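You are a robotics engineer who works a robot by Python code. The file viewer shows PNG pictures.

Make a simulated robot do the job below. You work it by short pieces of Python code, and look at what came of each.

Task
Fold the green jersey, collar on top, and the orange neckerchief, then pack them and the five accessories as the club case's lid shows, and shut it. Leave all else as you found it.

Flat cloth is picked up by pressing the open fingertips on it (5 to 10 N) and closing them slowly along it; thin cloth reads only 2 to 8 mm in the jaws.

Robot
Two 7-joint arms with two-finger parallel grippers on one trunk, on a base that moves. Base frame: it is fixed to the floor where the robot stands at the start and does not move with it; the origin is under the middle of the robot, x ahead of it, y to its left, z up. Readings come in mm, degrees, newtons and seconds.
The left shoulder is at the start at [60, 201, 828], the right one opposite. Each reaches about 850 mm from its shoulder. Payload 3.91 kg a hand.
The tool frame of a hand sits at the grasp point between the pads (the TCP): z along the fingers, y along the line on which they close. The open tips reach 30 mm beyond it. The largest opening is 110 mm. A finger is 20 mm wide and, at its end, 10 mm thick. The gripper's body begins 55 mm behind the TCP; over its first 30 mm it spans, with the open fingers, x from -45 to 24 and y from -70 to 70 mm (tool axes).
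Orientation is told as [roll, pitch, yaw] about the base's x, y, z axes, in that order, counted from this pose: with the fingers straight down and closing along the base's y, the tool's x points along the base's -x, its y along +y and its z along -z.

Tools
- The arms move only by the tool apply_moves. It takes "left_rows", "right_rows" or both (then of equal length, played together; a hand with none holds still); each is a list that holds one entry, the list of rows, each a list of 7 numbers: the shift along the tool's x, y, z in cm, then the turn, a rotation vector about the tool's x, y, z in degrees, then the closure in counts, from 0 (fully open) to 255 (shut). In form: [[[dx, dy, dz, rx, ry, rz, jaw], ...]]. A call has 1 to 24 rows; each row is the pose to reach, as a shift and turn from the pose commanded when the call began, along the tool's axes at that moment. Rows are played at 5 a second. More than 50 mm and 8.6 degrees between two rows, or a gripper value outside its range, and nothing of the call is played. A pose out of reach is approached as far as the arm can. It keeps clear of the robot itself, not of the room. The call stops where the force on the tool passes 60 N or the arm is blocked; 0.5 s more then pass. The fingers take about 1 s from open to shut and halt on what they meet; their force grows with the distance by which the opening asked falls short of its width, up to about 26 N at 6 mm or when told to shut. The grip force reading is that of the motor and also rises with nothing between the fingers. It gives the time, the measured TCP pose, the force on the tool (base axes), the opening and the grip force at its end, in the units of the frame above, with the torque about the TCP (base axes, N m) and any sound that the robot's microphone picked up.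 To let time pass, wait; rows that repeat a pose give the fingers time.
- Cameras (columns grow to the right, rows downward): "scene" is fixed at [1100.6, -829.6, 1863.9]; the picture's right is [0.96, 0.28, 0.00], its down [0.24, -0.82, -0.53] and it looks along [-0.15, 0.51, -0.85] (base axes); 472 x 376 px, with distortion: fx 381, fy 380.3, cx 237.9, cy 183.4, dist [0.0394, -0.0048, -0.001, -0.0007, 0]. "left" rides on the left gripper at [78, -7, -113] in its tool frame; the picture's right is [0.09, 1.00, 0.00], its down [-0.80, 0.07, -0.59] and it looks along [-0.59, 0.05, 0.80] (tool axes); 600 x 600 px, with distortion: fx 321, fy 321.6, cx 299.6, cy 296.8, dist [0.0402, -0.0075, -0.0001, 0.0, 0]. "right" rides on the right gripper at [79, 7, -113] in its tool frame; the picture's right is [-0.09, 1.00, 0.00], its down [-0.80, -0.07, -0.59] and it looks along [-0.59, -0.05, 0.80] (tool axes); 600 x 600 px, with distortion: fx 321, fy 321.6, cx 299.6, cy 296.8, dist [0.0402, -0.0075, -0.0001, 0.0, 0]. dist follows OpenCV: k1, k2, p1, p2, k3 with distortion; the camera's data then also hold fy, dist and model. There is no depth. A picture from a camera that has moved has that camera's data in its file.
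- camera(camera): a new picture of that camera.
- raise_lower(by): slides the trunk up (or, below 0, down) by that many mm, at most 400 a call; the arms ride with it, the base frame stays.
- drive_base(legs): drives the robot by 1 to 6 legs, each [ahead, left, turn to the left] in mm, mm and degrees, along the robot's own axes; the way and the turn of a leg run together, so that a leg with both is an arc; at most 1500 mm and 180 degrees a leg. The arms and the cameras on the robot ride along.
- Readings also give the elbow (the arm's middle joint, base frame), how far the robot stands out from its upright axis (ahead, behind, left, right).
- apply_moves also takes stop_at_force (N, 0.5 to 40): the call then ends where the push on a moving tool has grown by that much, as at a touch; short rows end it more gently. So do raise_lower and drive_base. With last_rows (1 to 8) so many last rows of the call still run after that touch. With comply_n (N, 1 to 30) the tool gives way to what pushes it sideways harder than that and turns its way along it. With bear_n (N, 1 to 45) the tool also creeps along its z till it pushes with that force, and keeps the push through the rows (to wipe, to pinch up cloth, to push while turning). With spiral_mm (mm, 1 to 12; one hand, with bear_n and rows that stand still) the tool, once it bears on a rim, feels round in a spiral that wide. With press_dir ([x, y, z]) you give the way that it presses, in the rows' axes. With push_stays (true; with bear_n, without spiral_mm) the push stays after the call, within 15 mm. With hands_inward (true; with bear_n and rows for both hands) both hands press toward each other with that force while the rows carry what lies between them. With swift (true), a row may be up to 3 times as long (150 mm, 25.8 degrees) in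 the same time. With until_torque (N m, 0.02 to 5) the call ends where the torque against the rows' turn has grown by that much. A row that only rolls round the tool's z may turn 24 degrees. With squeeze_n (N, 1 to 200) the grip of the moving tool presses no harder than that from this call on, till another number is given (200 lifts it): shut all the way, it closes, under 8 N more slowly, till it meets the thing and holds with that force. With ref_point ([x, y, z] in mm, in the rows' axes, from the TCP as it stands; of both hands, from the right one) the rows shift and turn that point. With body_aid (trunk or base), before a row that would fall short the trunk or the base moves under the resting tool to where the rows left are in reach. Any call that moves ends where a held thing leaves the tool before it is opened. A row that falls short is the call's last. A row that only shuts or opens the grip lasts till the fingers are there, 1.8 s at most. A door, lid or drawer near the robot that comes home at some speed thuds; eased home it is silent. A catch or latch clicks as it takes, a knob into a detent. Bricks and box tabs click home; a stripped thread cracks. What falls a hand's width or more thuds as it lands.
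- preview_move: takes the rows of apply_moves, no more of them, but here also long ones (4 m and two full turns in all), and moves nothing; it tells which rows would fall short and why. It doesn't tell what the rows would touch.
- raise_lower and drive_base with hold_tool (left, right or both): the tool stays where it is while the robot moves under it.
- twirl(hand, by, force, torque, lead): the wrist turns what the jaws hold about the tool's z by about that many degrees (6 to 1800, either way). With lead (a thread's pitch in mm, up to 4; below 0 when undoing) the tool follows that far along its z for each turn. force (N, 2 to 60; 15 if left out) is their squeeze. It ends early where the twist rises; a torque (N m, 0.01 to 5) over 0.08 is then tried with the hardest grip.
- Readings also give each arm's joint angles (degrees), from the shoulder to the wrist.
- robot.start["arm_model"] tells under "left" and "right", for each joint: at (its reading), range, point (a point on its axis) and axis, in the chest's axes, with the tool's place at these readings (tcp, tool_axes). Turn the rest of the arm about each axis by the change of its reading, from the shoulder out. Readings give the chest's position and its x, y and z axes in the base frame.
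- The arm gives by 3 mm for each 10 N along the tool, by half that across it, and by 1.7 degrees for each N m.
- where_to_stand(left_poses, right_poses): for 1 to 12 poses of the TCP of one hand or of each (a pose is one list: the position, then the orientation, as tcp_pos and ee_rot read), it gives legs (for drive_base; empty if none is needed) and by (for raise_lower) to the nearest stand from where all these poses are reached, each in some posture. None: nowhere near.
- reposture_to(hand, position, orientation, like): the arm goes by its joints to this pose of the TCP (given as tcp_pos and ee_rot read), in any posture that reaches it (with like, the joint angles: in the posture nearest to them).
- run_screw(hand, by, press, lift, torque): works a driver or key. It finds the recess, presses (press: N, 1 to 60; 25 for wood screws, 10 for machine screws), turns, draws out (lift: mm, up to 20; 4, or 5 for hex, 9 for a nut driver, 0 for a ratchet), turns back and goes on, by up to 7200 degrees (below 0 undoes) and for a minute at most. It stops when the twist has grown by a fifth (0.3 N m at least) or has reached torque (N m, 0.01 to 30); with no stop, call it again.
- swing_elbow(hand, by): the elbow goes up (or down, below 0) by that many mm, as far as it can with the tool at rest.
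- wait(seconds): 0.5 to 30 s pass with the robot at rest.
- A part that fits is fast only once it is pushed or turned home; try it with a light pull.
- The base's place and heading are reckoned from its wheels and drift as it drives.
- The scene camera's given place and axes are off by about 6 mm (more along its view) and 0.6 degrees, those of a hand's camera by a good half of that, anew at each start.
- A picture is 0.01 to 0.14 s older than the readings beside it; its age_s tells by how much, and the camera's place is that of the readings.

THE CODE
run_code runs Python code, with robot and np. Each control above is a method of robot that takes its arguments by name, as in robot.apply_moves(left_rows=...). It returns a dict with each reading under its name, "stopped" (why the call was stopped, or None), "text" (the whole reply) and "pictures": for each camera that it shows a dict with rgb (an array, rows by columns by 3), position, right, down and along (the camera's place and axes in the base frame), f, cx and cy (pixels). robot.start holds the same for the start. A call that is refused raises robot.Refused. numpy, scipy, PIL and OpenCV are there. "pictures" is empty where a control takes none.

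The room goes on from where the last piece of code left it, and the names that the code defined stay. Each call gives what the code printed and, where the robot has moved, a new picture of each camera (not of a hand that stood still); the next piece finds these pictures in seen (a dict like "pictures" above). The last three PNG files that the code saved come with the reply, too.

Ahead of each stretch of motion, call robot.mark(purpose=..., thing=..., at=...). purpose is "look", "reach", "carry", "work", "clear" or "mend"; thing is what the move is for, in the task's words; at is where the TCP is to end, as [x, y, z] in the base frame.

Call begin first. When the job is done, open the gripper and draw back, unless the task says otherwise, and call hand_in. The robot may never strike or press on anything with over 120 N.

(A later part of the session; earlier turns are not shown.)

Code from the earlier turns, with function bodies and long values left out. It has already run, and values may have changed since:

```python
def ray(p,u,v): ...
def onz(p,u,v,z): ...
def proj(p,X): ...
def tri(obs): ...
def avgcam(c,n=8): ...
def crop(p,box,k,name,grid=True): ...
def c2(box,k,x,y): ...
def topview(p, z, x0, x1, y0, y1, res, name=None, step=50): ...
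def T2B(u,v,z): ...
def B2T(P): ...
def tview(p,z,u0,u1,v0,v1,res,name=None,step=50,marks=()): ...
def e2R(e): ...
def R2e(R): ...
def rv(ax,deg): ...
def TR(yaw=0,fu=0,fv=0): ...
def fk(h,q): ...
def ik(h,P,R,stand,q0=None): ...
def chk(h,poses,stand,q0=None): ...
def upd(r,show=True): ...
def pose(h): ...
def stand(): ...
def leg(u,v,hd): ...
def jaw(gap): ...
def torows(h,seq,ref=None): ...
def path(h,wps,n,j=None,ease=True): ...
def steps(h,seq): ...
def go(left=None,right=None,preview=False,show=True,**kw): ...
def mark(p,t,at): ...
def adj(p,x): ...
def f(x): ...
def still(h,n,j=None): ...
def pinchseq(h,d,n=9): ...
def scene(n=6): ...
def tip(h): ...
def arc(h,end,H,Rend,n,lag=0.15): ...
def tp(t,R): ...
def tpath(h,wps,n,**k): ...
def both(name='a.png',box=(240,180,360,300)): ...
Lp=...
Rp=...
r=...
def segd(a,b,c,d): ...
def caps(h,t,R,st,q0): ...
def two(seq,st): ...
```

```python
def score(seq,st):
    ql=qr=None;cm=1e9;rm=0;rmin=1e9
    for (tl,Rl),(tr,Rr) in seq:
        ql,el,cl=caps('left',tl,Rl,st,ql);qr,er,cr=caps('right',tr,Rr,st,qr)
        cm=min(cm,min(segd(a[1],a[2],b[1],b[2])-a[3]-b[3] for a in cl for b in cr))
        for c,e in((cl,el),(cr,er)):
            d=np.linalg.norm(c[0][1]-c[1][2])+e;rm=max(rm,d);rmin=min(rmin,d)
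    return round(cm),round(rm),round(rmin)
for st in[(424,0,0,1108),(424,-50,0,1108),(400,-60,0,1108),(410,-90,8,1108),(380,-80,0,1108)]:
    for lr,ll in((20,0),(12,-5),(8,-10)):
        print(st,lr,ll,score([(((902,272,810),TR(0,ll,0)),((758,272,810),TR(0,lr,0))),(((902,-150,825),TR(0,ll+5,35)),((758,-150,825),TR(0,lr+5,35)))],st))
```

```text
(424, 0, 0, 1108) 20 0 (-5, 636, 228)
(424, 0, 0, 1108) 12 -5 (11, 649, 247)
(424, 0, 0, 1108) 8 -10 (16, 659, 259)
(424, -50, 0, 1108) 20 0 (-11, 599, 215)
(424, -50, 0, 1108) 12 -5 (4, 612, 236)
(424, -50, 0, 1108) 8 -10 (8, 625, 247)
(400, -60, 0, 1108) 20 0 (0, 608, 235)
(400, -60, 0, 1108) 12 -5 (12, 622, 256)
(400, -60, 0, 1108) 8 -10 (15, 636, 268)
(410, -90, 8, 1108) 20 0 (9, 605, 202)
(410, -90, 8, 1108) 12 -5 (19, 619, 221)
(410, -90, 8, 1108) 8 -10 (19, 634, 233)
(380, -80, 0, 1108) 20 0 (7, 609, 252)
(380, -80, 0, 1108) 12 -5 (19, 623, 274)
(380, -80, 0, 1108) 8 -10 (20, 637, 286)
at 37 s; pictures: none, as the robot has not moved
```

```python
mark('mend','green jersey',(815,-172,844))
Rp=tpath('right',[((752,-174,835),None,255,2),((752,-174,814),None,255,4),((785,-174,813),None,255,7),((818,-174,814),None,255,10),((826,-165,845),None,255,12),((822,-120,900),TR(75),jaw(20),15)],15,ease=False)
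Lp=tpath('left',[((945,350,900),TR(0,-4),jaw(45))],15)
r=go(Lp,Rp,preview=True)
if 'every row is in reach' in r['text']:
    r=go(Lp,Rp)
    S=scene();tview(S,808,450,1200,-300,400,0.7,'top.png')
```

```text
steps [(np.float64(16.7), np.float64(6.6)), (np.float64(27.8), np.float64(4.9))]
every row is in reach
t 40.9 stopped None
  left T [947.2 350.6 929.9] rot [-0.1, 4.3, 12.6] F [-0.1  0.1  0. ] gap 43.7 gf 0.0 q [-3.1, 47.3, -31.2, 78.8, 2.6, 55.9, -19.2]
  right T [ 821.2 -119.6  930.1] rot [0.1, 0.0, 87.6] F [-0.1  0.2 -0.2] gap 19.8 gf 0.1 q [-4.5, 37.1, 12.4, 115.1, -42.1, 42.2, -25.2]
  > left joints allow a turn about the tool's z of: [180.0, -220.0]
  > right joints allow a turn about the tool's z of: [290.0, -160.0]
at 41 s; pictures: scene, right, left, top.png
```

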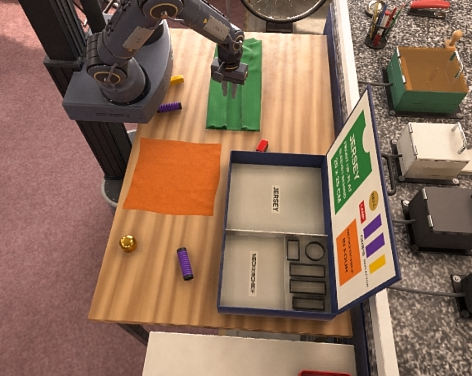

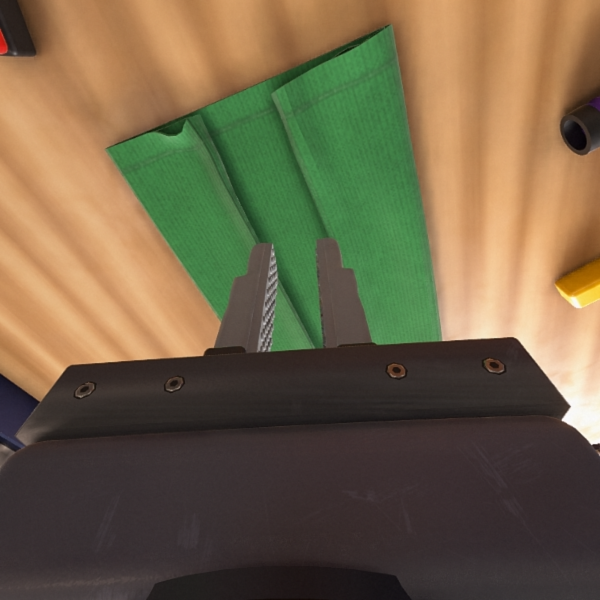

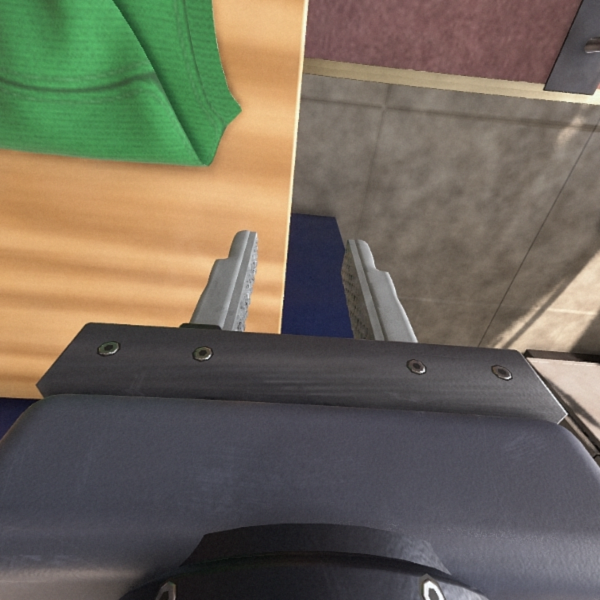

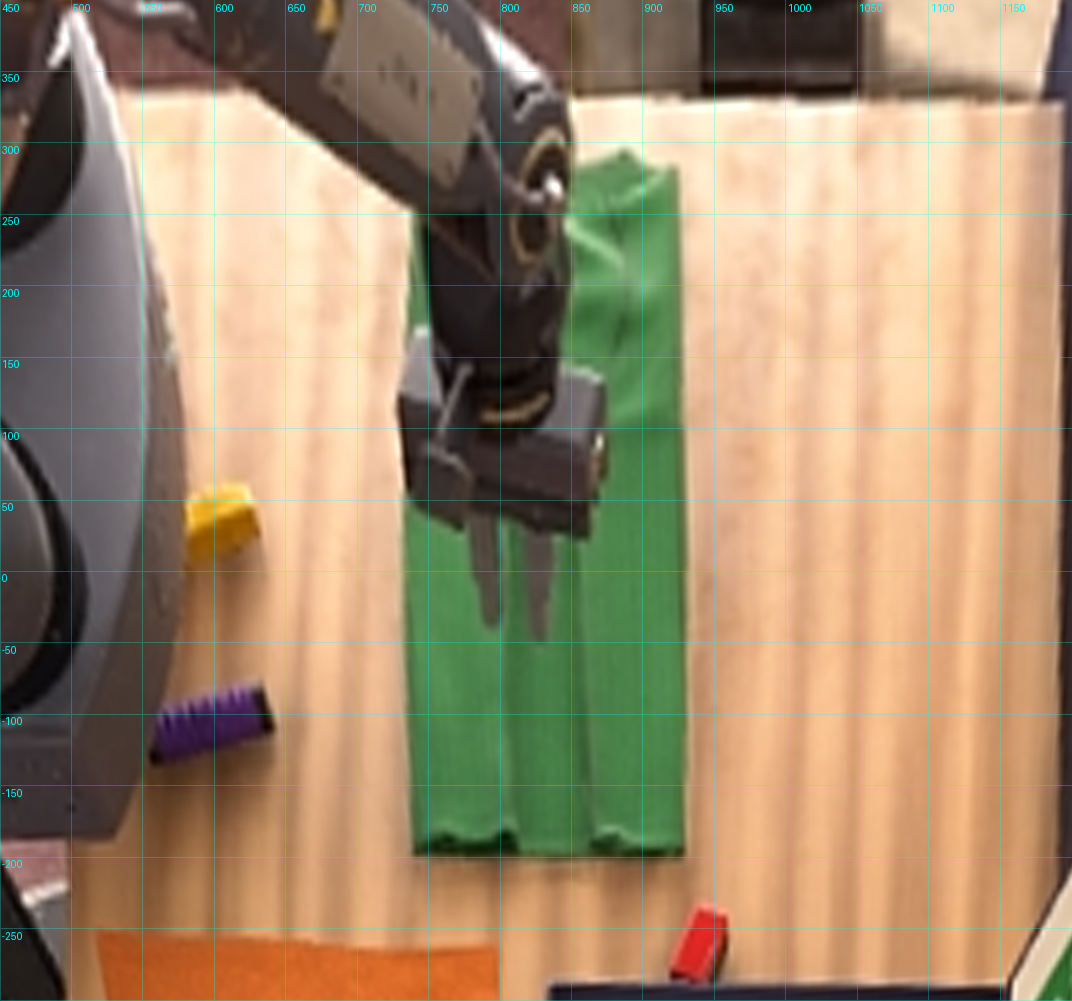

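```python
for st in[(424,0,0,1108),(400,0,0,1108),(370,0,0,1108),(400,-20,6,1108),(380,-30,10,1108)]:
    for lr,ll in((15,0),(10,-5)):
        for tl in(15,30):
            print(st,lr,ll,tl,score([(((912,-178,805),TR(0,ll+3,6)),((765,-178,805),TR(0,lr+3,6)))],st),score([(((912,272,825),TR(0,ll,-tl)),((765,272,825),TR(0,lr,-tl)))],st),score([(((912,315,825),TR(0,ll,-5)),((765,315,825),TR(0,lr,-5)))],st))
```

```text
(424, 0, 0, 1108) 15 0 15 (29, 585, 225) (7, 581, 452) (4, 583, 452)
(424, 0, 0, 1108) 15 0 30 (29, 585, 225) (15, 636, 475) (4, 583, 452)
(424, 0, 0, 1108) 10 -5 15 (33, 600, 241) (12, 589, 472) (9, 591, 472)
(424, 0, 0, 1108) 10 -5 30 (33, 600, 241) (24, 643, 493) (9, 591, 472)
(400, 0, 0, 1108) 15 0 15 (29, 602, 247) (15, 591, 475) (12, 593, 475)
(400, 0, 0, 1108) 15 0 30 (29, 602, 247) (30, 645, 497) (12, 593, 475)
(400, 0, 0, 1108) 10 -5 15 (33, 617, 264) (21, 599, 494) (18, 601, 495)
(400, 0, 0, 1108) 10 -5 30 (33, 617, 264) (34, 652, 515) (18, 601, 495)
(370, 0, 0, 1108) 15 0 15 (29, 625, 276) (25, 604, 504) (22, 606, 504)
(370, 0, 0, 1108) 15 0 30 (29, 625, 276) (30, 656, 524) (22, 606, 504)
(370, 0, 0, 1108) 10 -5 15 (33, 640, 293) (28, 613, 523) (25, 615, 523)
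(370, 0, 0, 1108) 10 -5 30 (33, 640, 293) (34, 663, 543) (25, 615, 523)
(400, -20, 6, 1108) 15 0 15 (29, 608, 228) (24, 594, 500) (21, 596, 500)
(400, -20, 6, 1108) 15 0 30 (29, 608, 228) (30, 649, 522) (21, 596, 500)
(400, -20, 6, 1108) 10 -5 15 (33, 624, 245) (27, 602, 519) (24, 604, 519)
(400, -20, 6, 1108) 10 -5 30 (33, 624, 245) (33, 655, 540) (24, 604, 519)
(380, -30, 10, 1108) 15 0 15 (29, 630, 235) (28, 600, 535) (28, 602, 535)
(380, -30, 10, 1108) 15 0 30 (29, 630, 235) (28, 654, 557) (28, 602, 535)
(380, -30, 10, 1108) 10 -5 15 (27, 646, 251) (17, 608, 554) (16, 610, 554)
(380, -30, 10, 1108) 10 -5 30 (27, 646, 251) (16, 660, 575) (16, 610, 554)
at 41 s; pictures: none, as the robot has not moved
```

```python
def rowsT(l): return [(T2B(*tp(t,R)),R,jaw(38)) for t,R in l]
def qplan(u,lean):
    return [((u,-178,860),TR(0,lean,6)),((u,-178,805),TR(0,lean,6)),((u,-140,880),TR(0,lean,6)),((u,-50,950),TR(0,lean,0)),((u,50,975),TR(0,lean,-6)),((u,150,950),TR(0,lean,-12)),((u,240,880),TR(0,lean,-18)),((u,272,828),TR(0,lean,-22)),((u,315,825),TR(0,lean,-5)),((u,315,880),TR(0,lean,0))]
Lq=rowsT([((930,100,930),TR(0,-3,3))]+qplan(912,-3));Rq=rowsT([((765,-170,890),TR(0,12,6))]+qplan(765,12))
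go(Lq,Rq,preview=True);
```

```text
steps [(np.float64(288.8), np.float64(17.0)), (np.float64(116.9), np.float64(76.0))]
every row is in reach
at 41 s; pictures: scene
```

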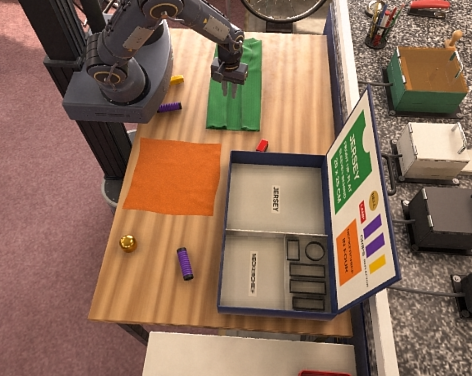

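```python
Lp=tpath('left',[((930,100,915),TR(0,-3,3),jaw(40)),((912,-178,845),TR(0,-3,6),jaw(40))],15)
Rp=tpath('right',[((770,-165,880),TR(5,11,5),jaw(40),11),((766,-178,845),TR(0,12,6),jaw(40),15)],15)
r=go(Lp,Rp,preview=True)
if 'every row is in reach' in r['text']:
    mark('reach','green jersey',B2T(Lp[-1][0]))
    r=go(Lp,Rp)
    L5=avgcam('left',3);R5=avgcam('right',3)
    tview(L5,806,750,1050,-300,0,0.4,'a.png');tview(R5,806,650,950,-300,0,0.4,'b.png');
```

```text
steps [(np.float64(40.4), np.float64(0.5)), (np.float64(11.4), np.float64(7.0))]
every row is in reach
t 45.1 stopped None
  left T [ 913.4 -181.2  872.1] rot [6.3, 2.8, 12.7] F [0.1 0.1 0. ] gap 40.7 gf 0.0 q [-49.7, 86.2, -25.9, 46.5, 9.6, 69.3, 38.5]
  right T [ 759.6 -181.4  873.5] rot [6.2, -12.2, 11.9] F [ 0.3 -0.1  0.1] gap 39.9 gf 0.0 q [-24.0, 39.3, -30.0, 137.7, -39.5, -7.0, 39.6]
  > left joints allow a turn about the tool's z of: [230.0, -140.0]
  > right joints allow a turn about the tool's z of: [250.0, -120.0]
at 45 s; pictures: scene, right, left, a.png, b.png
```

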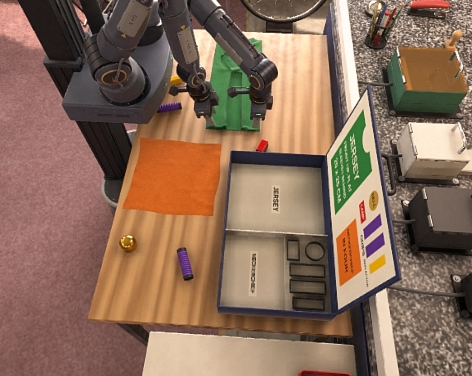

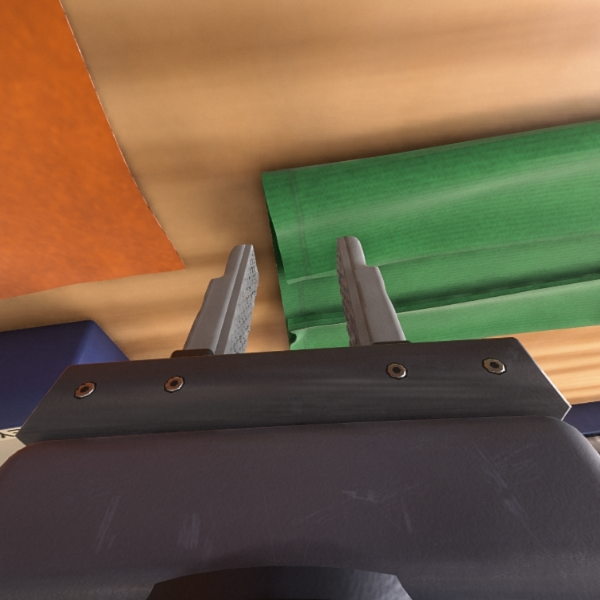

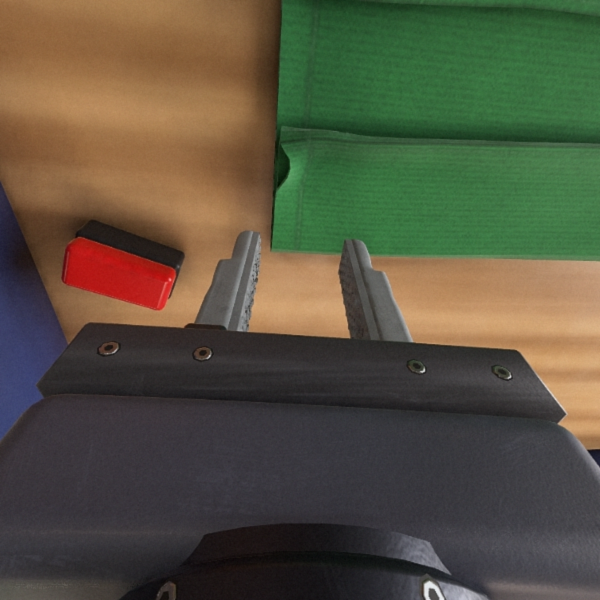

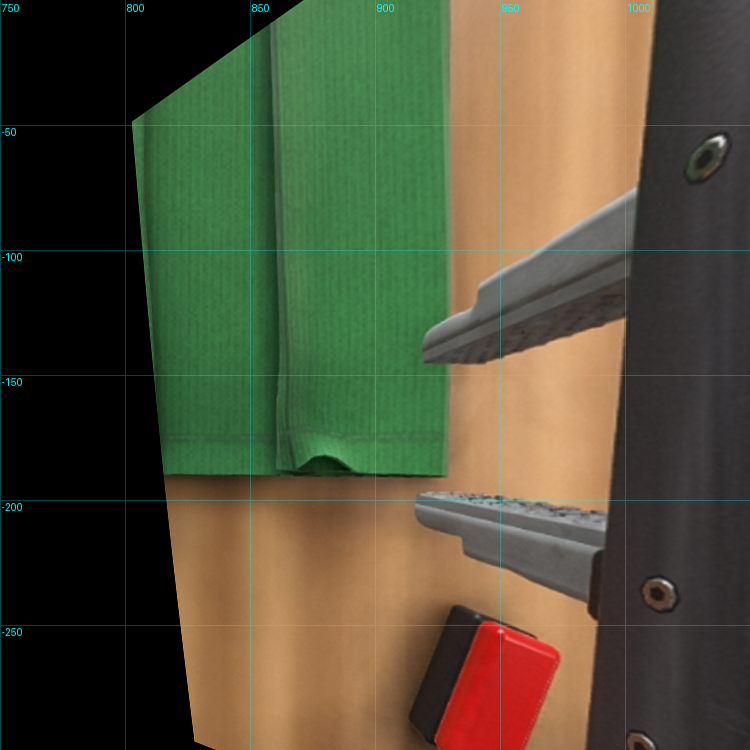

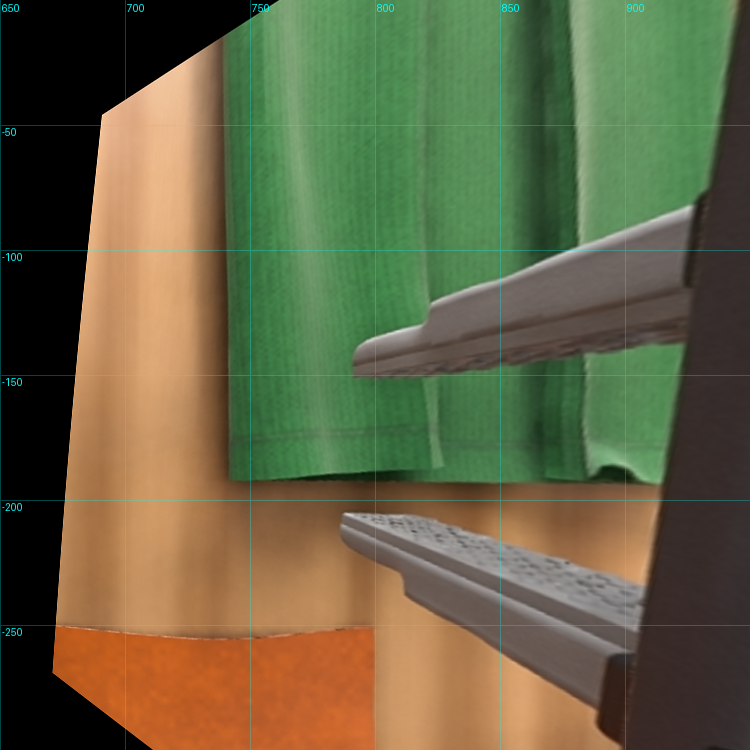

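```python
go(tpath('left',[((910,-177,811),TR(0,-3,6),jaw(39))],3),tpath('right',[((765,-177,812),TR(0,12,6),jaw(39))],3),show=False)
go(still('left',4),still('right',4),bear_n=8);print(tip('left'),tip('right'))
r=go(pinchseq('left',(0,14,0),7),pinchseq('right',(0,14,0),7),bear_n=8);print(tip('left'),tip('right'))
both()
```

```text
t 47.3 stopped None
  left T [ 910.8 -179.3  832.4] rot [5.9, 2.6, 12.7] F [-1.5  0.9 10.5] gap 40.3 gf 0.1 q [-48.6, 90.0, -25.4, 46.5, 9.9, 65.0, 38.5]
  right T [ 760.3 -179.7  834.4] rot [6.2, -11.7, 11.9] F [-1.4 -0.5  6.1] gap 39.9 gf 0.0 q [-24.0, 50.9, -32.4, 135.3, -38.5, -16.2, 40.9]
  > left joints allow a turn about the tool's z of: [230.0, -140.0]
  > right joints allow a turn about the tool's z of: [300.0, -50.0]
[ 909.5 -176.2  802.6] [ 766.4 -176.5  805.2]
t 49.5 stopped None
  left T [ 911.6 -166.6  832.5] rot [6.2, 3.0, 12.5] F [-0.9 -1.1  8.5] gap 4.6 gf 25.9 q [-48.2, 88.5, -25.4, 49.4, 9.6, 63.8, 37.2]
  right T [ 760.7 -166.4  834.2] rot [6.3, -11.9, 11.8] F [ 0.5 -2.1  7.1] gap 7.2 gf 10.9 q [-26.7, 51.9, -31.9, 135.3, -35.9, -16.3, 41.7]
  > left joints allow a turn about the tool's z of: [230.0, -110.0]
  > right joints allow a turn about the tool's z of: [290.0, -40.0]
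[ 910.1 -163.3  802.7] [ 766.9 -163.1  805. ]
at 49 s; pictures: scene, right, left, a.png
```

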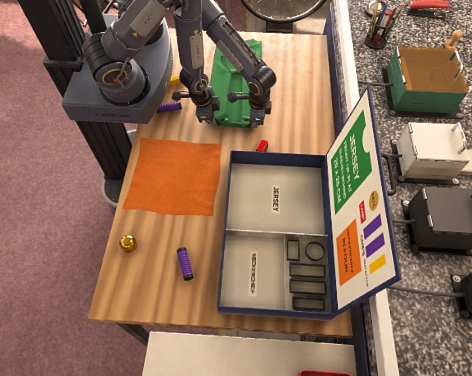

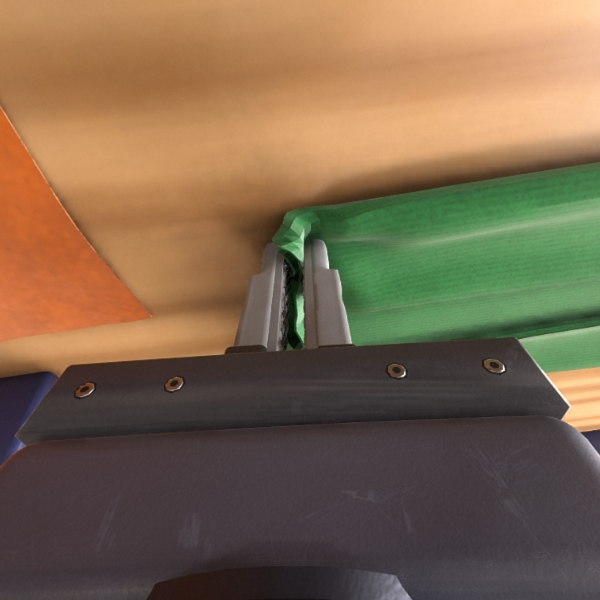

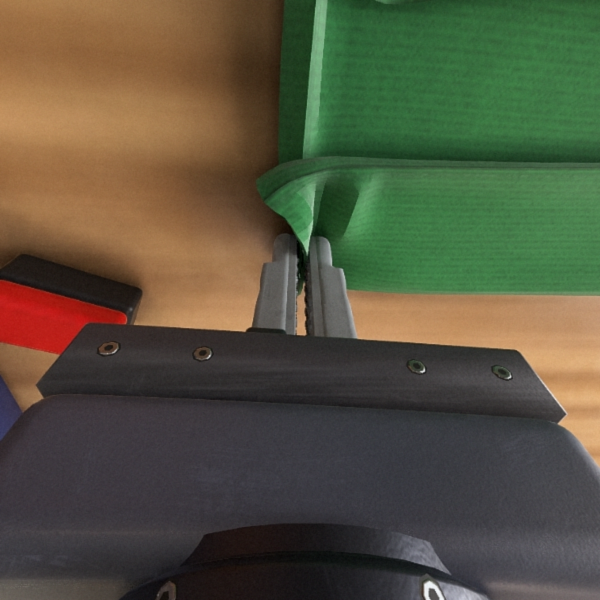

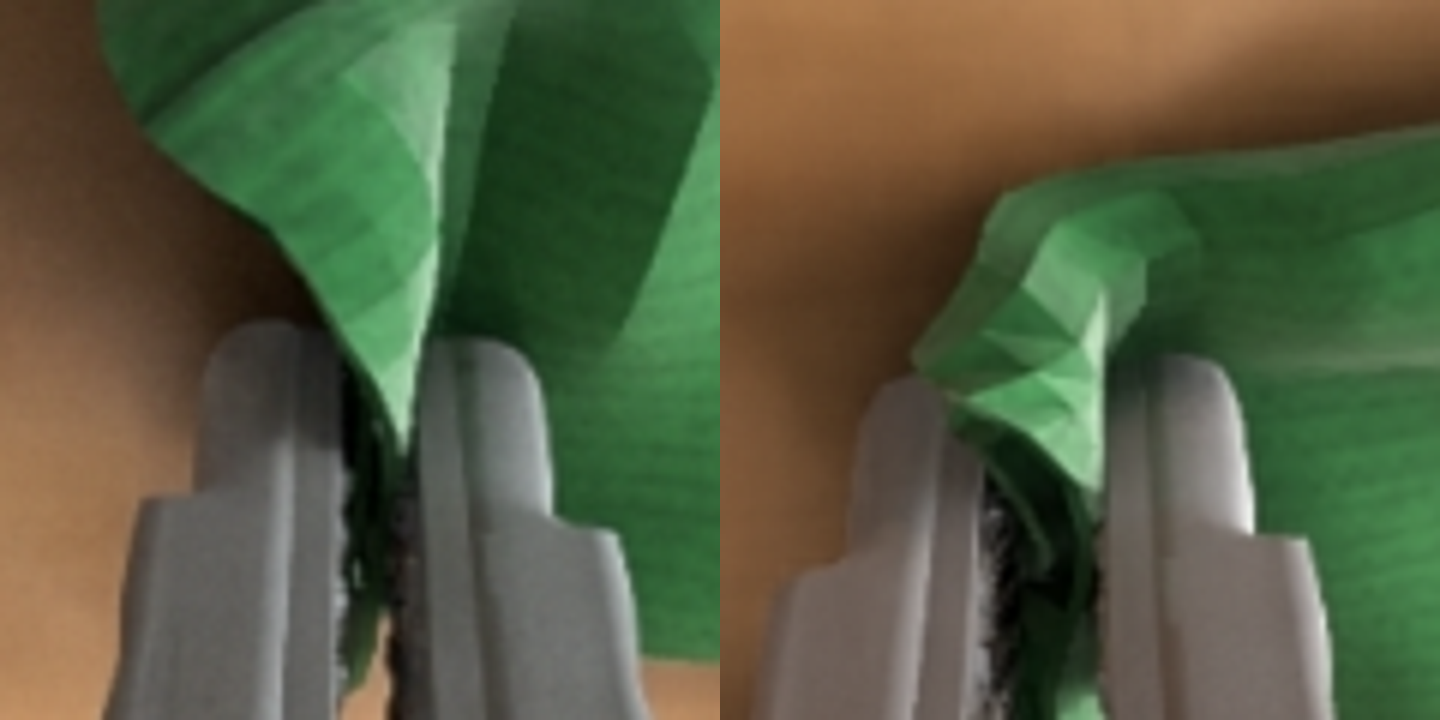

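```python
Lp=arc('left',(911,266,828),160,TR(0,-3,-22),24);Rp=arc('right',(767,266,829),160,TR(0,11,-22),24)
r=go(Lp,Rp,preview=True)
if 'every row is in reach' in r['text']:
    mark('work','green jersey',B2T(Lp[-1][0]))
    r=go(Lp,Rp);print(tip('left'),tip('right'))
    S=scene();tview(S,815,450,1200,-300,400,0.7,'top.png')
```

```text
steps [(np.float64(28.9), np.float64(1.4)), (np.float64(28.9), np.float64(1.4))]
every row is in reach
t 55.5 stopped None
  left T [909.8 278.8 850.7] rot [-22.1, 2.9, 12.2] F [0.2 0.1 0.6] gap 4.2 gf 25.9 q [8.9, 50.7, -18.2, 88.0, 20.2, 47.8, -34.7]
  right T [759.9 278.1 852.9] rot [-22.4, -10.8, 15.1] F [0.2 0.1 0. ] gap 6.1 gf 7.1 q [-68.5, 95.2, -10.8, 41.3, -15.8, 78.7, 71.7]
  > left joints allow a turn about the tool's z of: [190.0, -20.0]
  > right joints allow a turn about the tool's z of: [20.0, -250.0]
[908.4 267.6 822.9] [765.6 266.9 825.7]
at 56 s; pictures: scene, right, left, top.png
```

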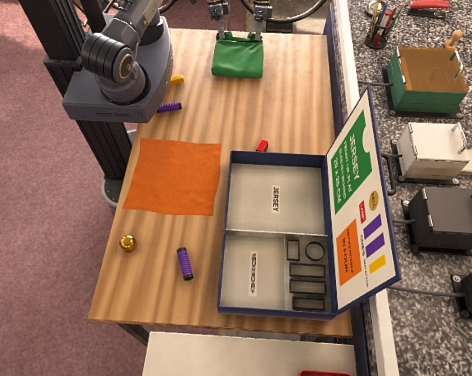

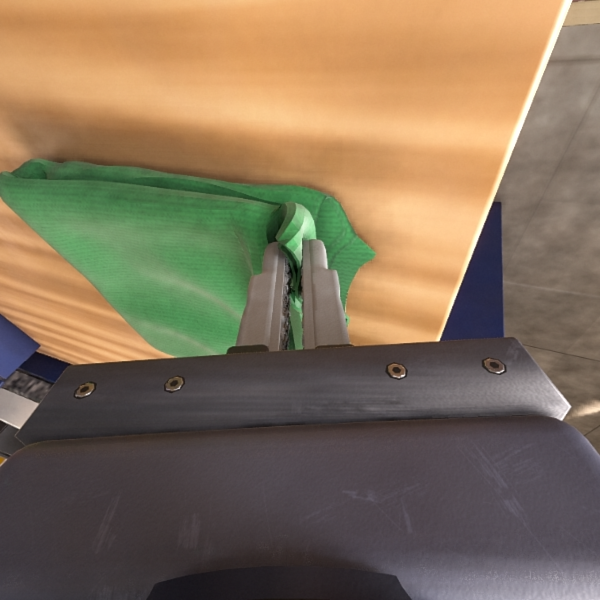

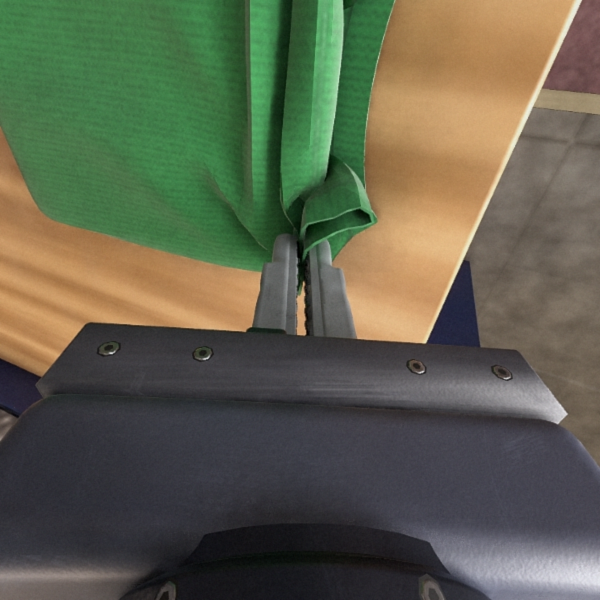

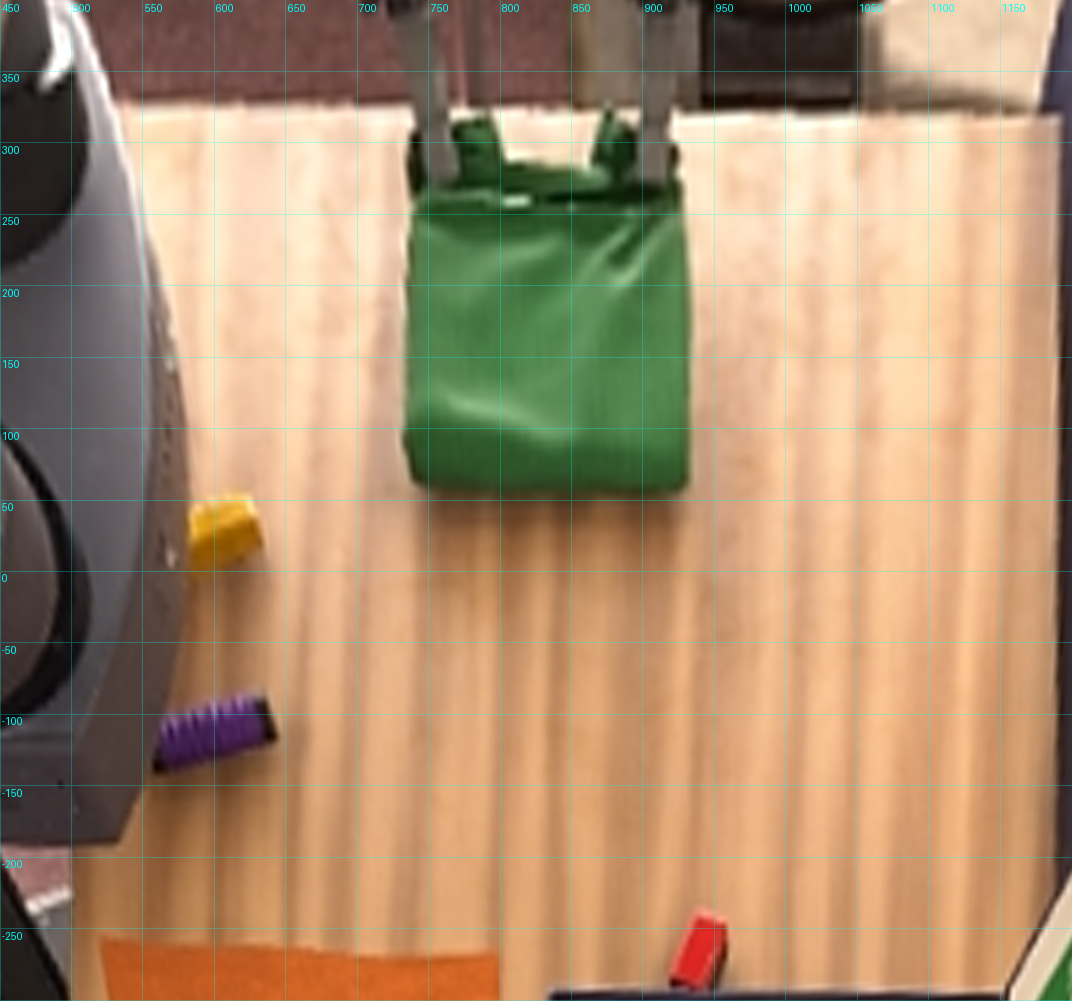

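```python
def rel(u,lean):
    return [((u,270,825),TR(0,lean,-18),jaw(22),2),((u,290,820),TR(0,lean,-10),jaw(22),4),((u,316,818),TR(0,lean,-3),jaw(22),7),((u,322,845),TR(0,lean,0),jaw(22),9),((u,290,900),TR(0,lean,0),jaw(30),12)]
Lp=tpath('left',rel(909,-3),12,ease=False);Rp=tpath('right',rel(766,11),12,ease=False)
r=go(Lp,Rp,preview=True)
if 'every row is in reach' in r['text']:
    mark('clear','green jersey',B2T(Lp[-1][0]))
    r=go(Lp,Rp);print(tip('left'),tip('right'))
    S=scene();tview(S,815,650,1050,0,400,0.5,'top.png')
```

```text
steps [(np.float64(26.1), np.float64(4.0)), (np.float64(26.1), np.float64(4.0))]
every row is in reach
t 58.5 stopped None
  left T [909.2 289.8 929.9] rot [-0.1, 3.1, 12.7] F [-0.1 -0.3 -0.2] gap 30.0 gf 0.1 q [-10.0, 41.7, -28.5, 93.2, -2.2, 47.5, -9.7]
  right T [760.6 289.9 930.1] rot [0.1, -10.8, 12.4] F [-0.4  0.2 -0.3] gap 30.0 gf 0.1 q [-67.1, 74.4, -7.6, 65.5, -13.8, 54.2, 71.9]
  > left joints allow a turn about the tool's z of: [190.0, -10.0]
  > right joints allow a turn about the tool's z of: [10.0, -270.0]
[907.6 289.8 899.9] [766.3 289.9 900.6]
at 59 s; pictures: scene, right, left, top.png
```

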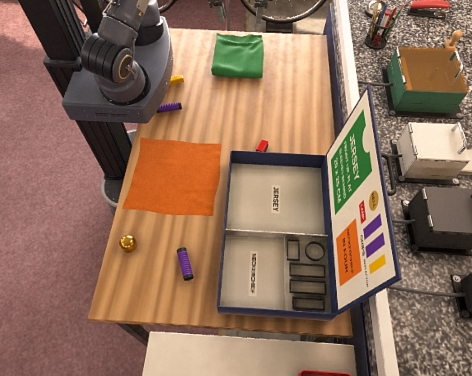

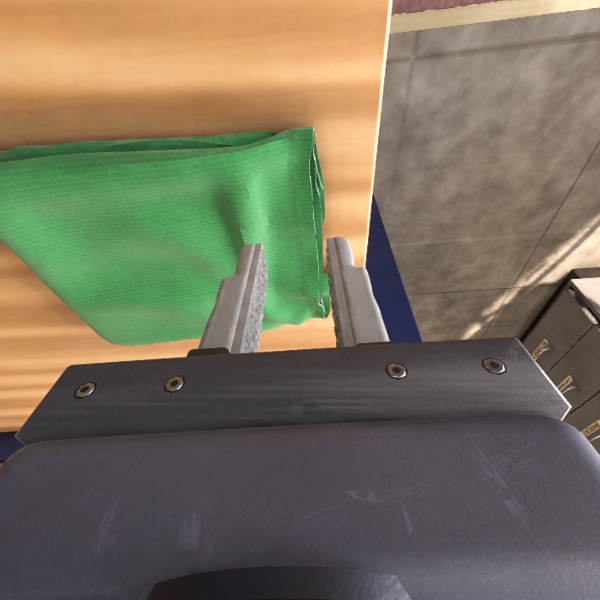

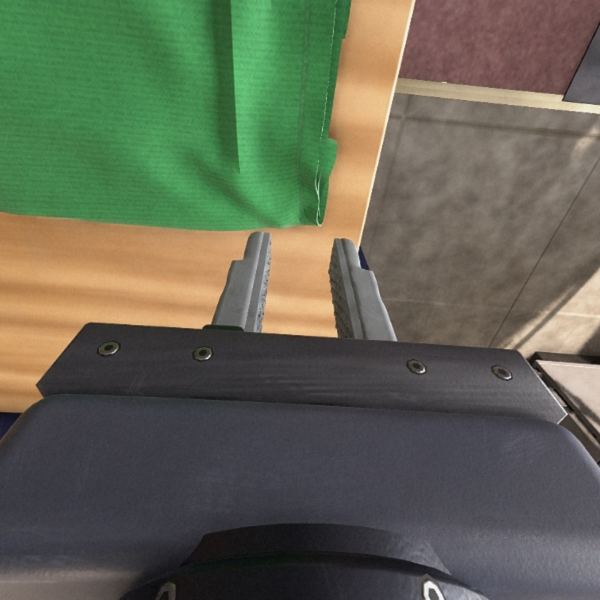

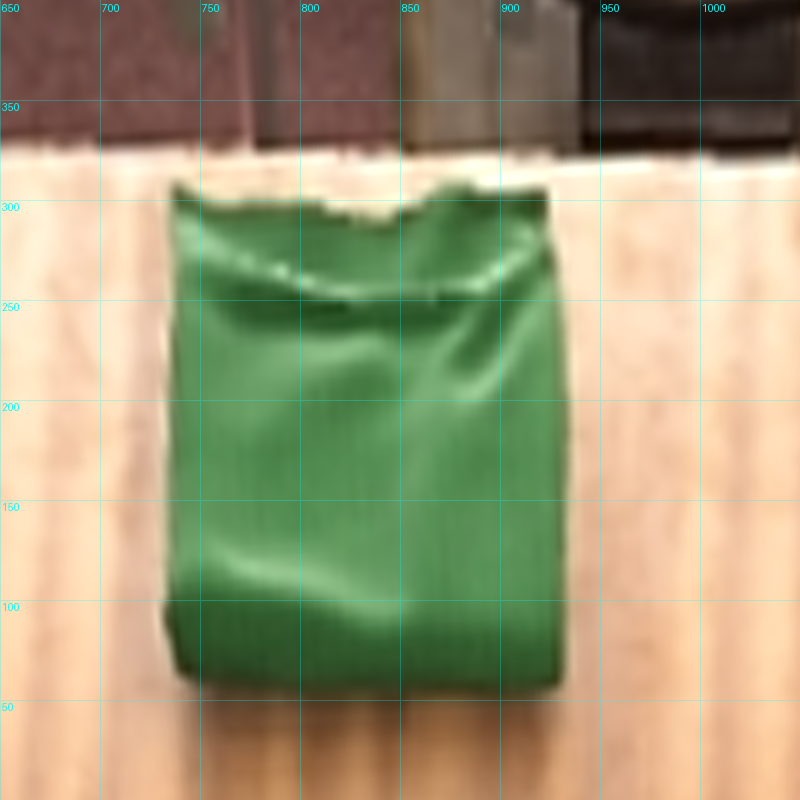

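```python
mark('reach','orange neckerchief',(775,-272,875))
upd(robot.drive_base(legs=[leg(230,-440,0)]));print(stand())
Lp=tpath('left',[((776,-272,845),TR(0,8,0),jaw(30))],6)
Rp=tpath('right',[((538,-268,845),TR(0,8,0),jaw(30))],6)
r=go(Lp,Rp,preview=True)
if 'every row is in reach' in r['text']:
    r=go(Lp,Rp)
    L6=avgcam('left',3);R6=avgcam('right',3)
    tview(L6,801,650,950,-450,-150,0.4,'a.png');tview(R6,801,450,750,-450,-150,0.4,'b.png');
```

```text
t 61.7 stopped None
  left T [ 712.1 -148.3  929.8] rot [-0.1, 3.1, 12.7] F [ 0.2 -0.   0.1] gap 30.0 gf 0.1 q [-9.9, 41.8, -28.5, 93.2, -2.2, 47.5, -9.7]
  right T [ 563.1 -148.1  929.7] rot [0.0, -10.8, 12.3] F [ 0.1  0.1 -0.3] gap 30.0 gf 0.0 q [-67.2, 74.5, -7.6, 65.4, -13.7, 54.2, 72.0]
(np.float64(221.7442982631806), np.float64(-438.2259191190882), np.float64(-0.1999999999999993), 1108.0)
steps [(np.float64(31.2), np.float64(2.3)), (np.float64(28.4), np.float64(0.6))]
every row is in reach
t 63.4 stopped None
  left T [ 771.5 -272.9  874.9] rot [0.0, -8.1, 12.8] F [-0.2  0.4  0. ] gap 30.0 gf 0.0 q [-20.3, 55.4, -26.1, 90.3, 0.8, 30.7, 4.2]
  right T [ 533.9 -268.   875.1] rot [0.0, -8.0, 12.4] F [-0.1  0.1 -0.4] gap 30.0 gf 0.1 q [-64.7, 65.9, -9.9, 96.5, -15.3, 32.1, 72.2]
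  > left joints allow a turn about the tool's z of: [220.0, -30.0]
  > right joints allow a turn about the tool's z of: [60.0, -280.0]
at 63 s; pictures: scene, right, left, a.png, b.png
```

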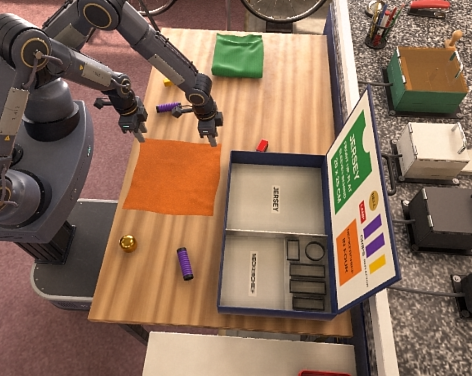

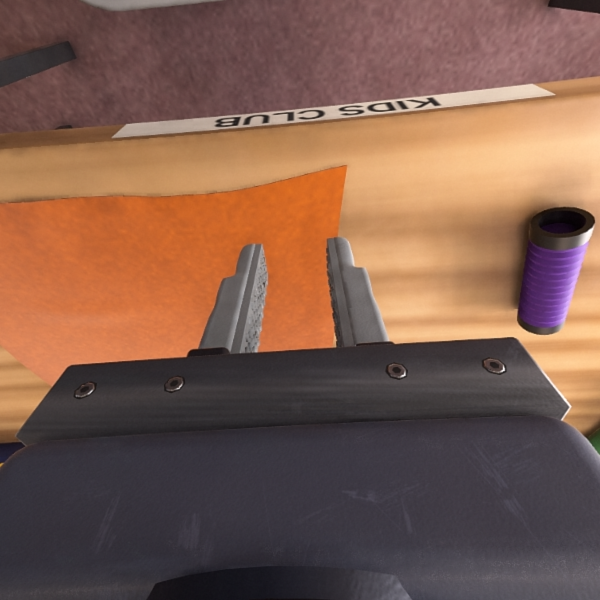

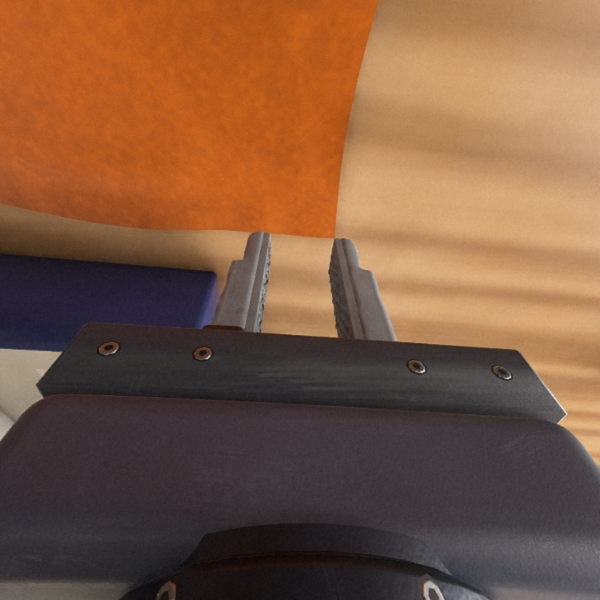

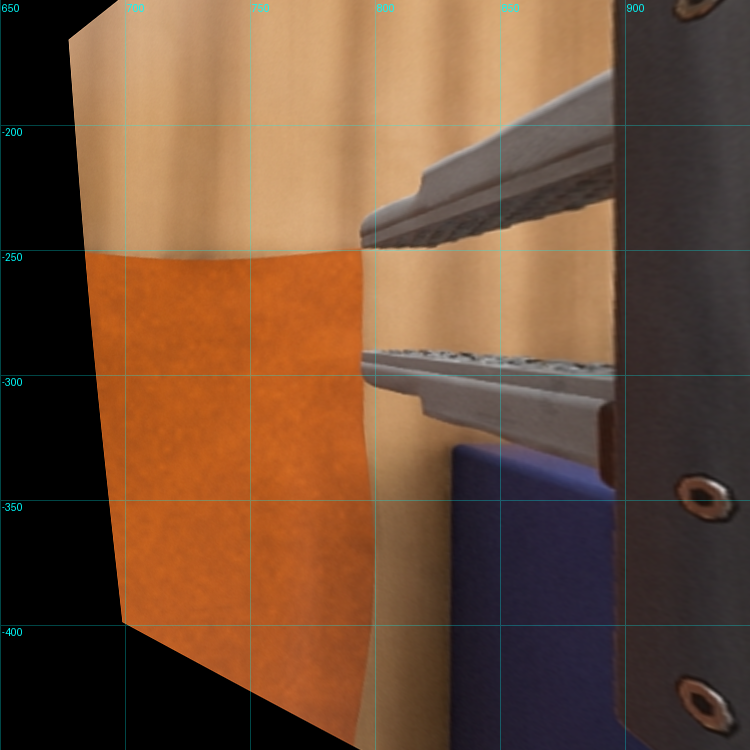

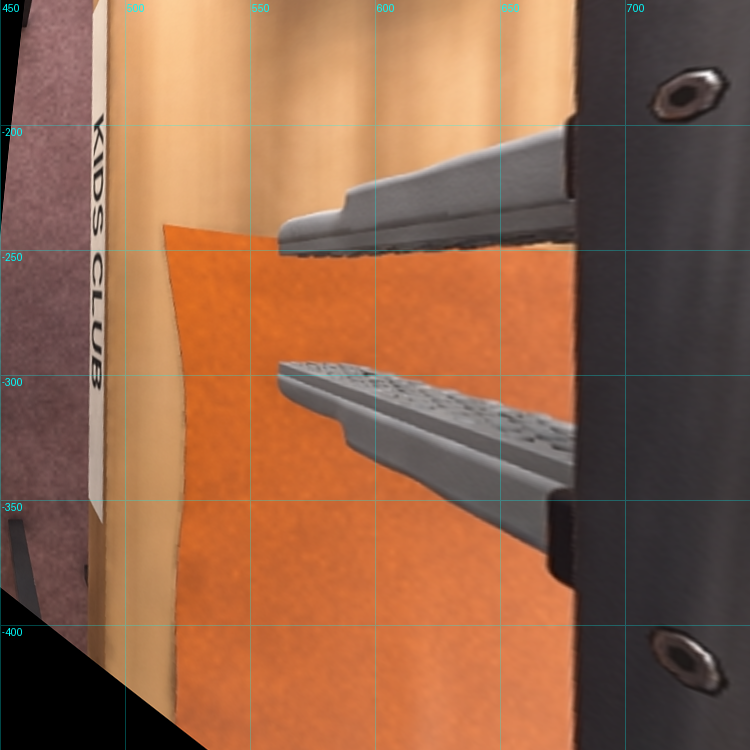

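```python
go(tpath('left',[((779,-272,808),TR(0,6,0))],3),tpath('right',[((533,-261,808),TR(0,6,0))],3),show=False)
go(still('left',4),still('right',4),bear_n=7);print(tip('left'),tip('right'))
r=go(pinchseq('left',(0,-12,0),7),pinchseq('right',(0,-12,0),7),bear_n=7);print(tip('left'),tip('right'))
both()
S=scene();tview(S,801,450,900,-600,-150,0.5,'top.png');
```

```text
t 65.5 stopped None
  left T [ 776.5 -271.5  831.2] rot [-0.2, -6.1, 12.5] F [-2.1  1.4  8. ] gap 30.0 gf 0.1 q [-16.3, 61.7, -24.0, 85.8, 1.4, 30.0, 3.0]
  right T [ 530.6 -260.9  832.5] rot [0.1, -6.3, 12.8] F [ 0.3 -1.1  8.4] gap 30.0 gf 0.2 q [-63.0, 72.5, -8.9, 93.5, -14.7, 28.9, 71.6]
  > left joints allow a turn about the tool's z of: [220.0, -20.0]
  > right joints allow a turn about the tool's z of: [30.0, -280.0]
[ 779.7 -271.6  801.4] [ 533.9 -260.9  802.7]
t 67.5 stopped None
  left T [ 777.4 -282.2  831.2] rot [0.1, -5.9, 12.7] F [-1.2  2.2  6.9] gap 2.3 gf 10.1 q [-17.9, 62.5, -24.4, 85.2, 1.5, 30.7, 4.6]
  right T [ 531.1 -271.6  832.4] rot [0.1, -6.2, 12.8] F [0.1 1.4 8. ] gap 1.9 gf 25.9 q [-62.5, 71.5, -9.3, 95.7, -15.0, 27.6, 71.2]
  > left joints allow a turn about the tool's z of: [220.0, -20.0]
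  > right joints allow a turn about the tool's z of: [40.0, -280.0]
[ 780.5 -282.1  801.4] [ 534.4 -271.5  802.6]
at 68 s; pictures: scene, right, left, a.png, top.png
```

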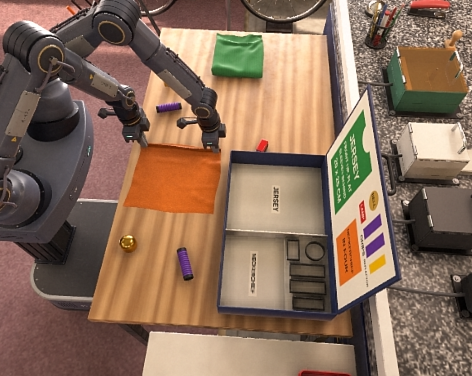

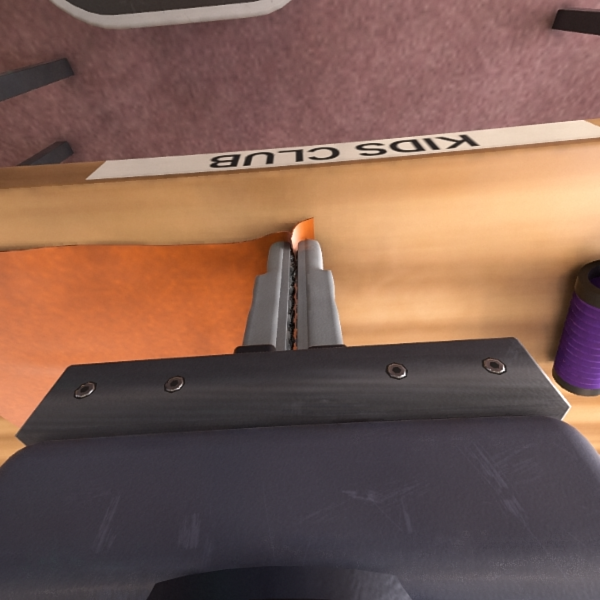

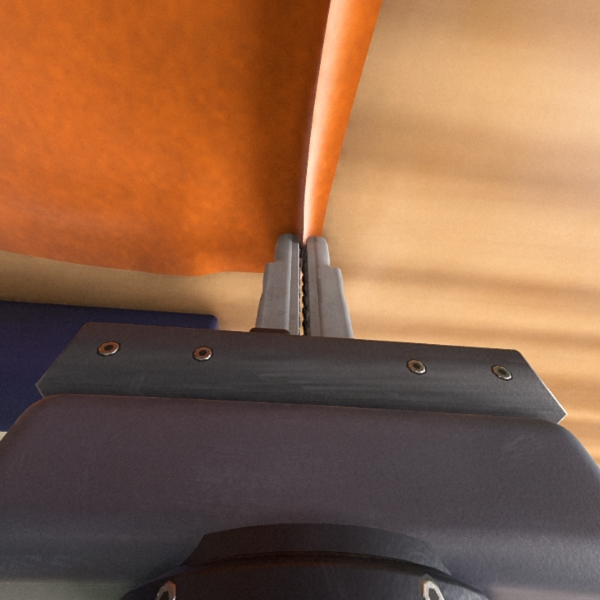

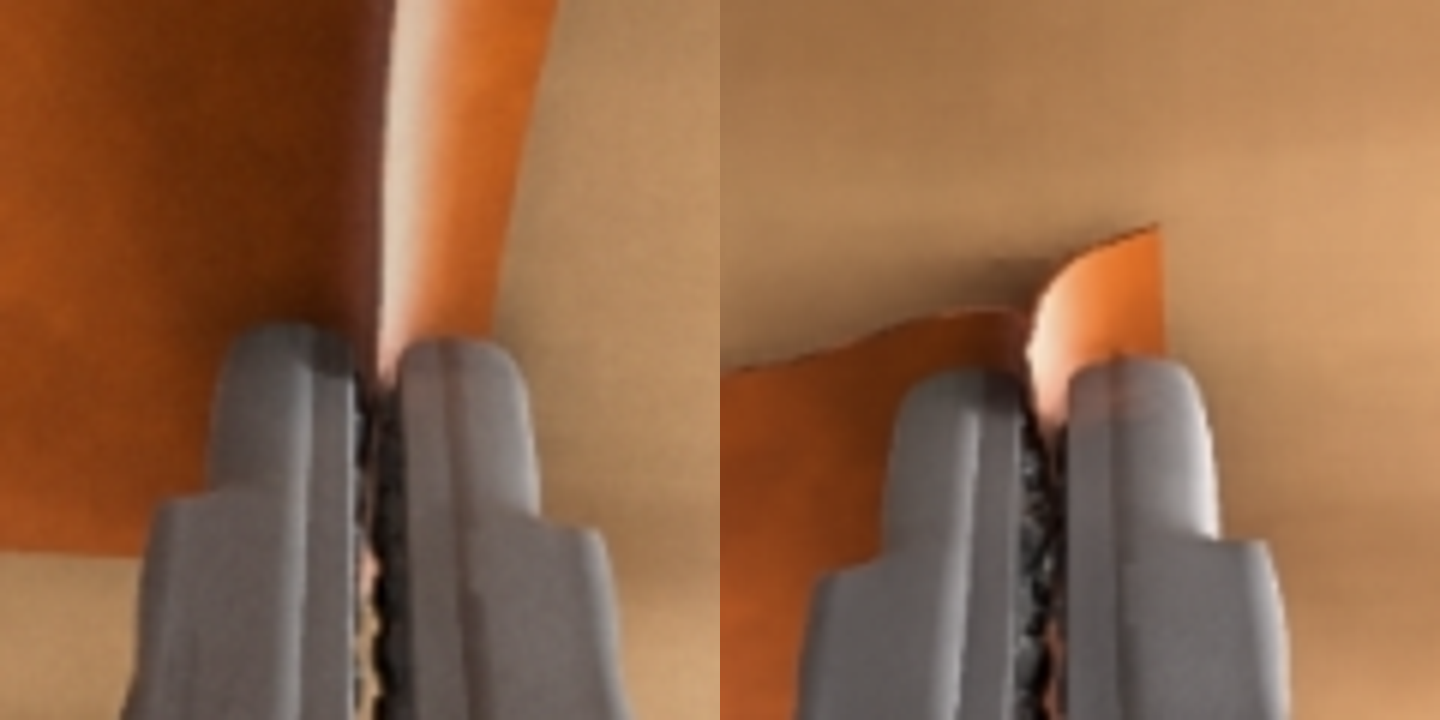

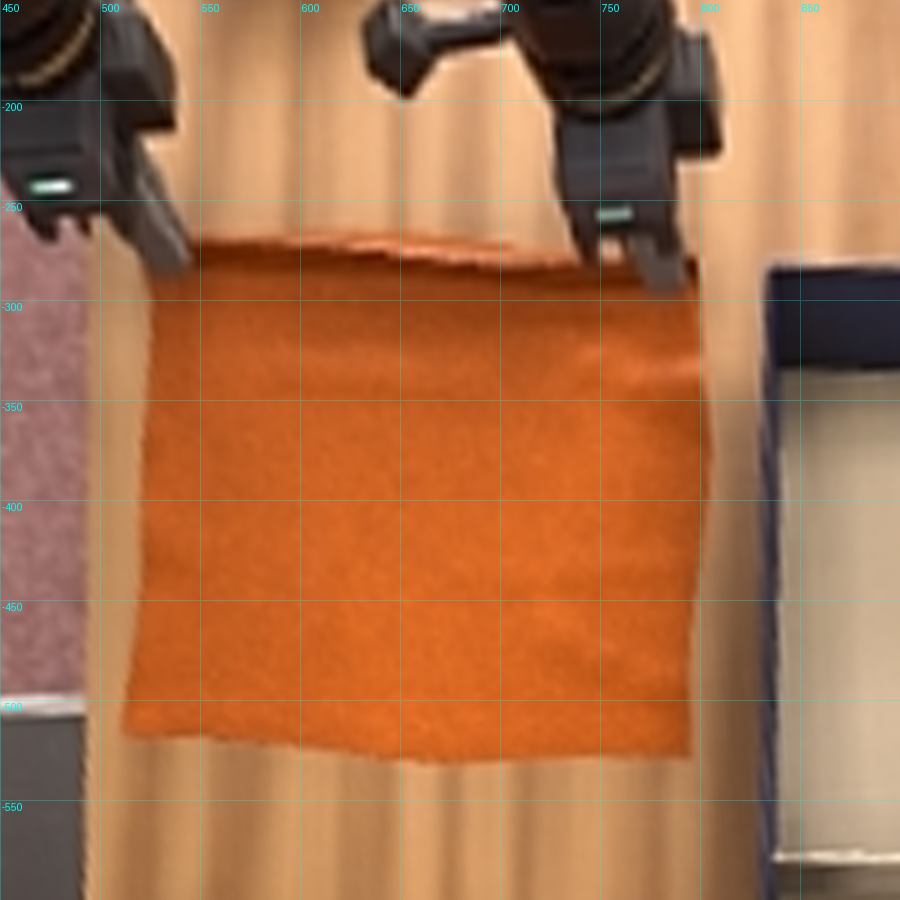

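```python
Lp=arc('left',(777,-488,811),78,TR(0,8,25),14);Rp=arc('right',(532,-477,812),78,TR(0,6,25),14)
r=go(Lp,Rp,preview=True)
if 'every row is in reach' in r['text']:
    mark('work','orange neckerchief',B2T(Lp[-1][0]))
    r=go(Lp,Rp);print(tip('left'),tip('right'))
    S=scene();tview(S,803,450,900,-600,-150,0.5,'top.png');
```

```text
steps [(np.float64(24.2), np.float64(2.1)), (np.float64(24.1), np.float64(2.1))]
every row is in reach
t 71.5 stopped None
  left T [ 771.9 -501.6  836.1] rot [25.0, -7.7, 10.3] F [-0.7  0.2 -0.1] gap 2.3 gf 9.8 q [-48.3, 89.7, -35.4, 53.1, -3.9, 62.7, 40.4]
  right T [ 529.5 -491.1  835.6] rot [24.9, -5.7, 11.5] F [-0.1  0.2 -0.5] gap 1.9 gf 26.0 q [-15.2, 53.0, -7.5, 135.2, -33.9, -17.3, 43.0]
  > left joints allow a turn about the tool's z of: [230.0, -80.0]
  > right joints allow a turn about the tool's z of: [280.0, -50.0]
[ 776.  -489.   809.2] [ 532.5 -478.6  808.5]
at 72 s; pictures: scene, right, left, top.png
```

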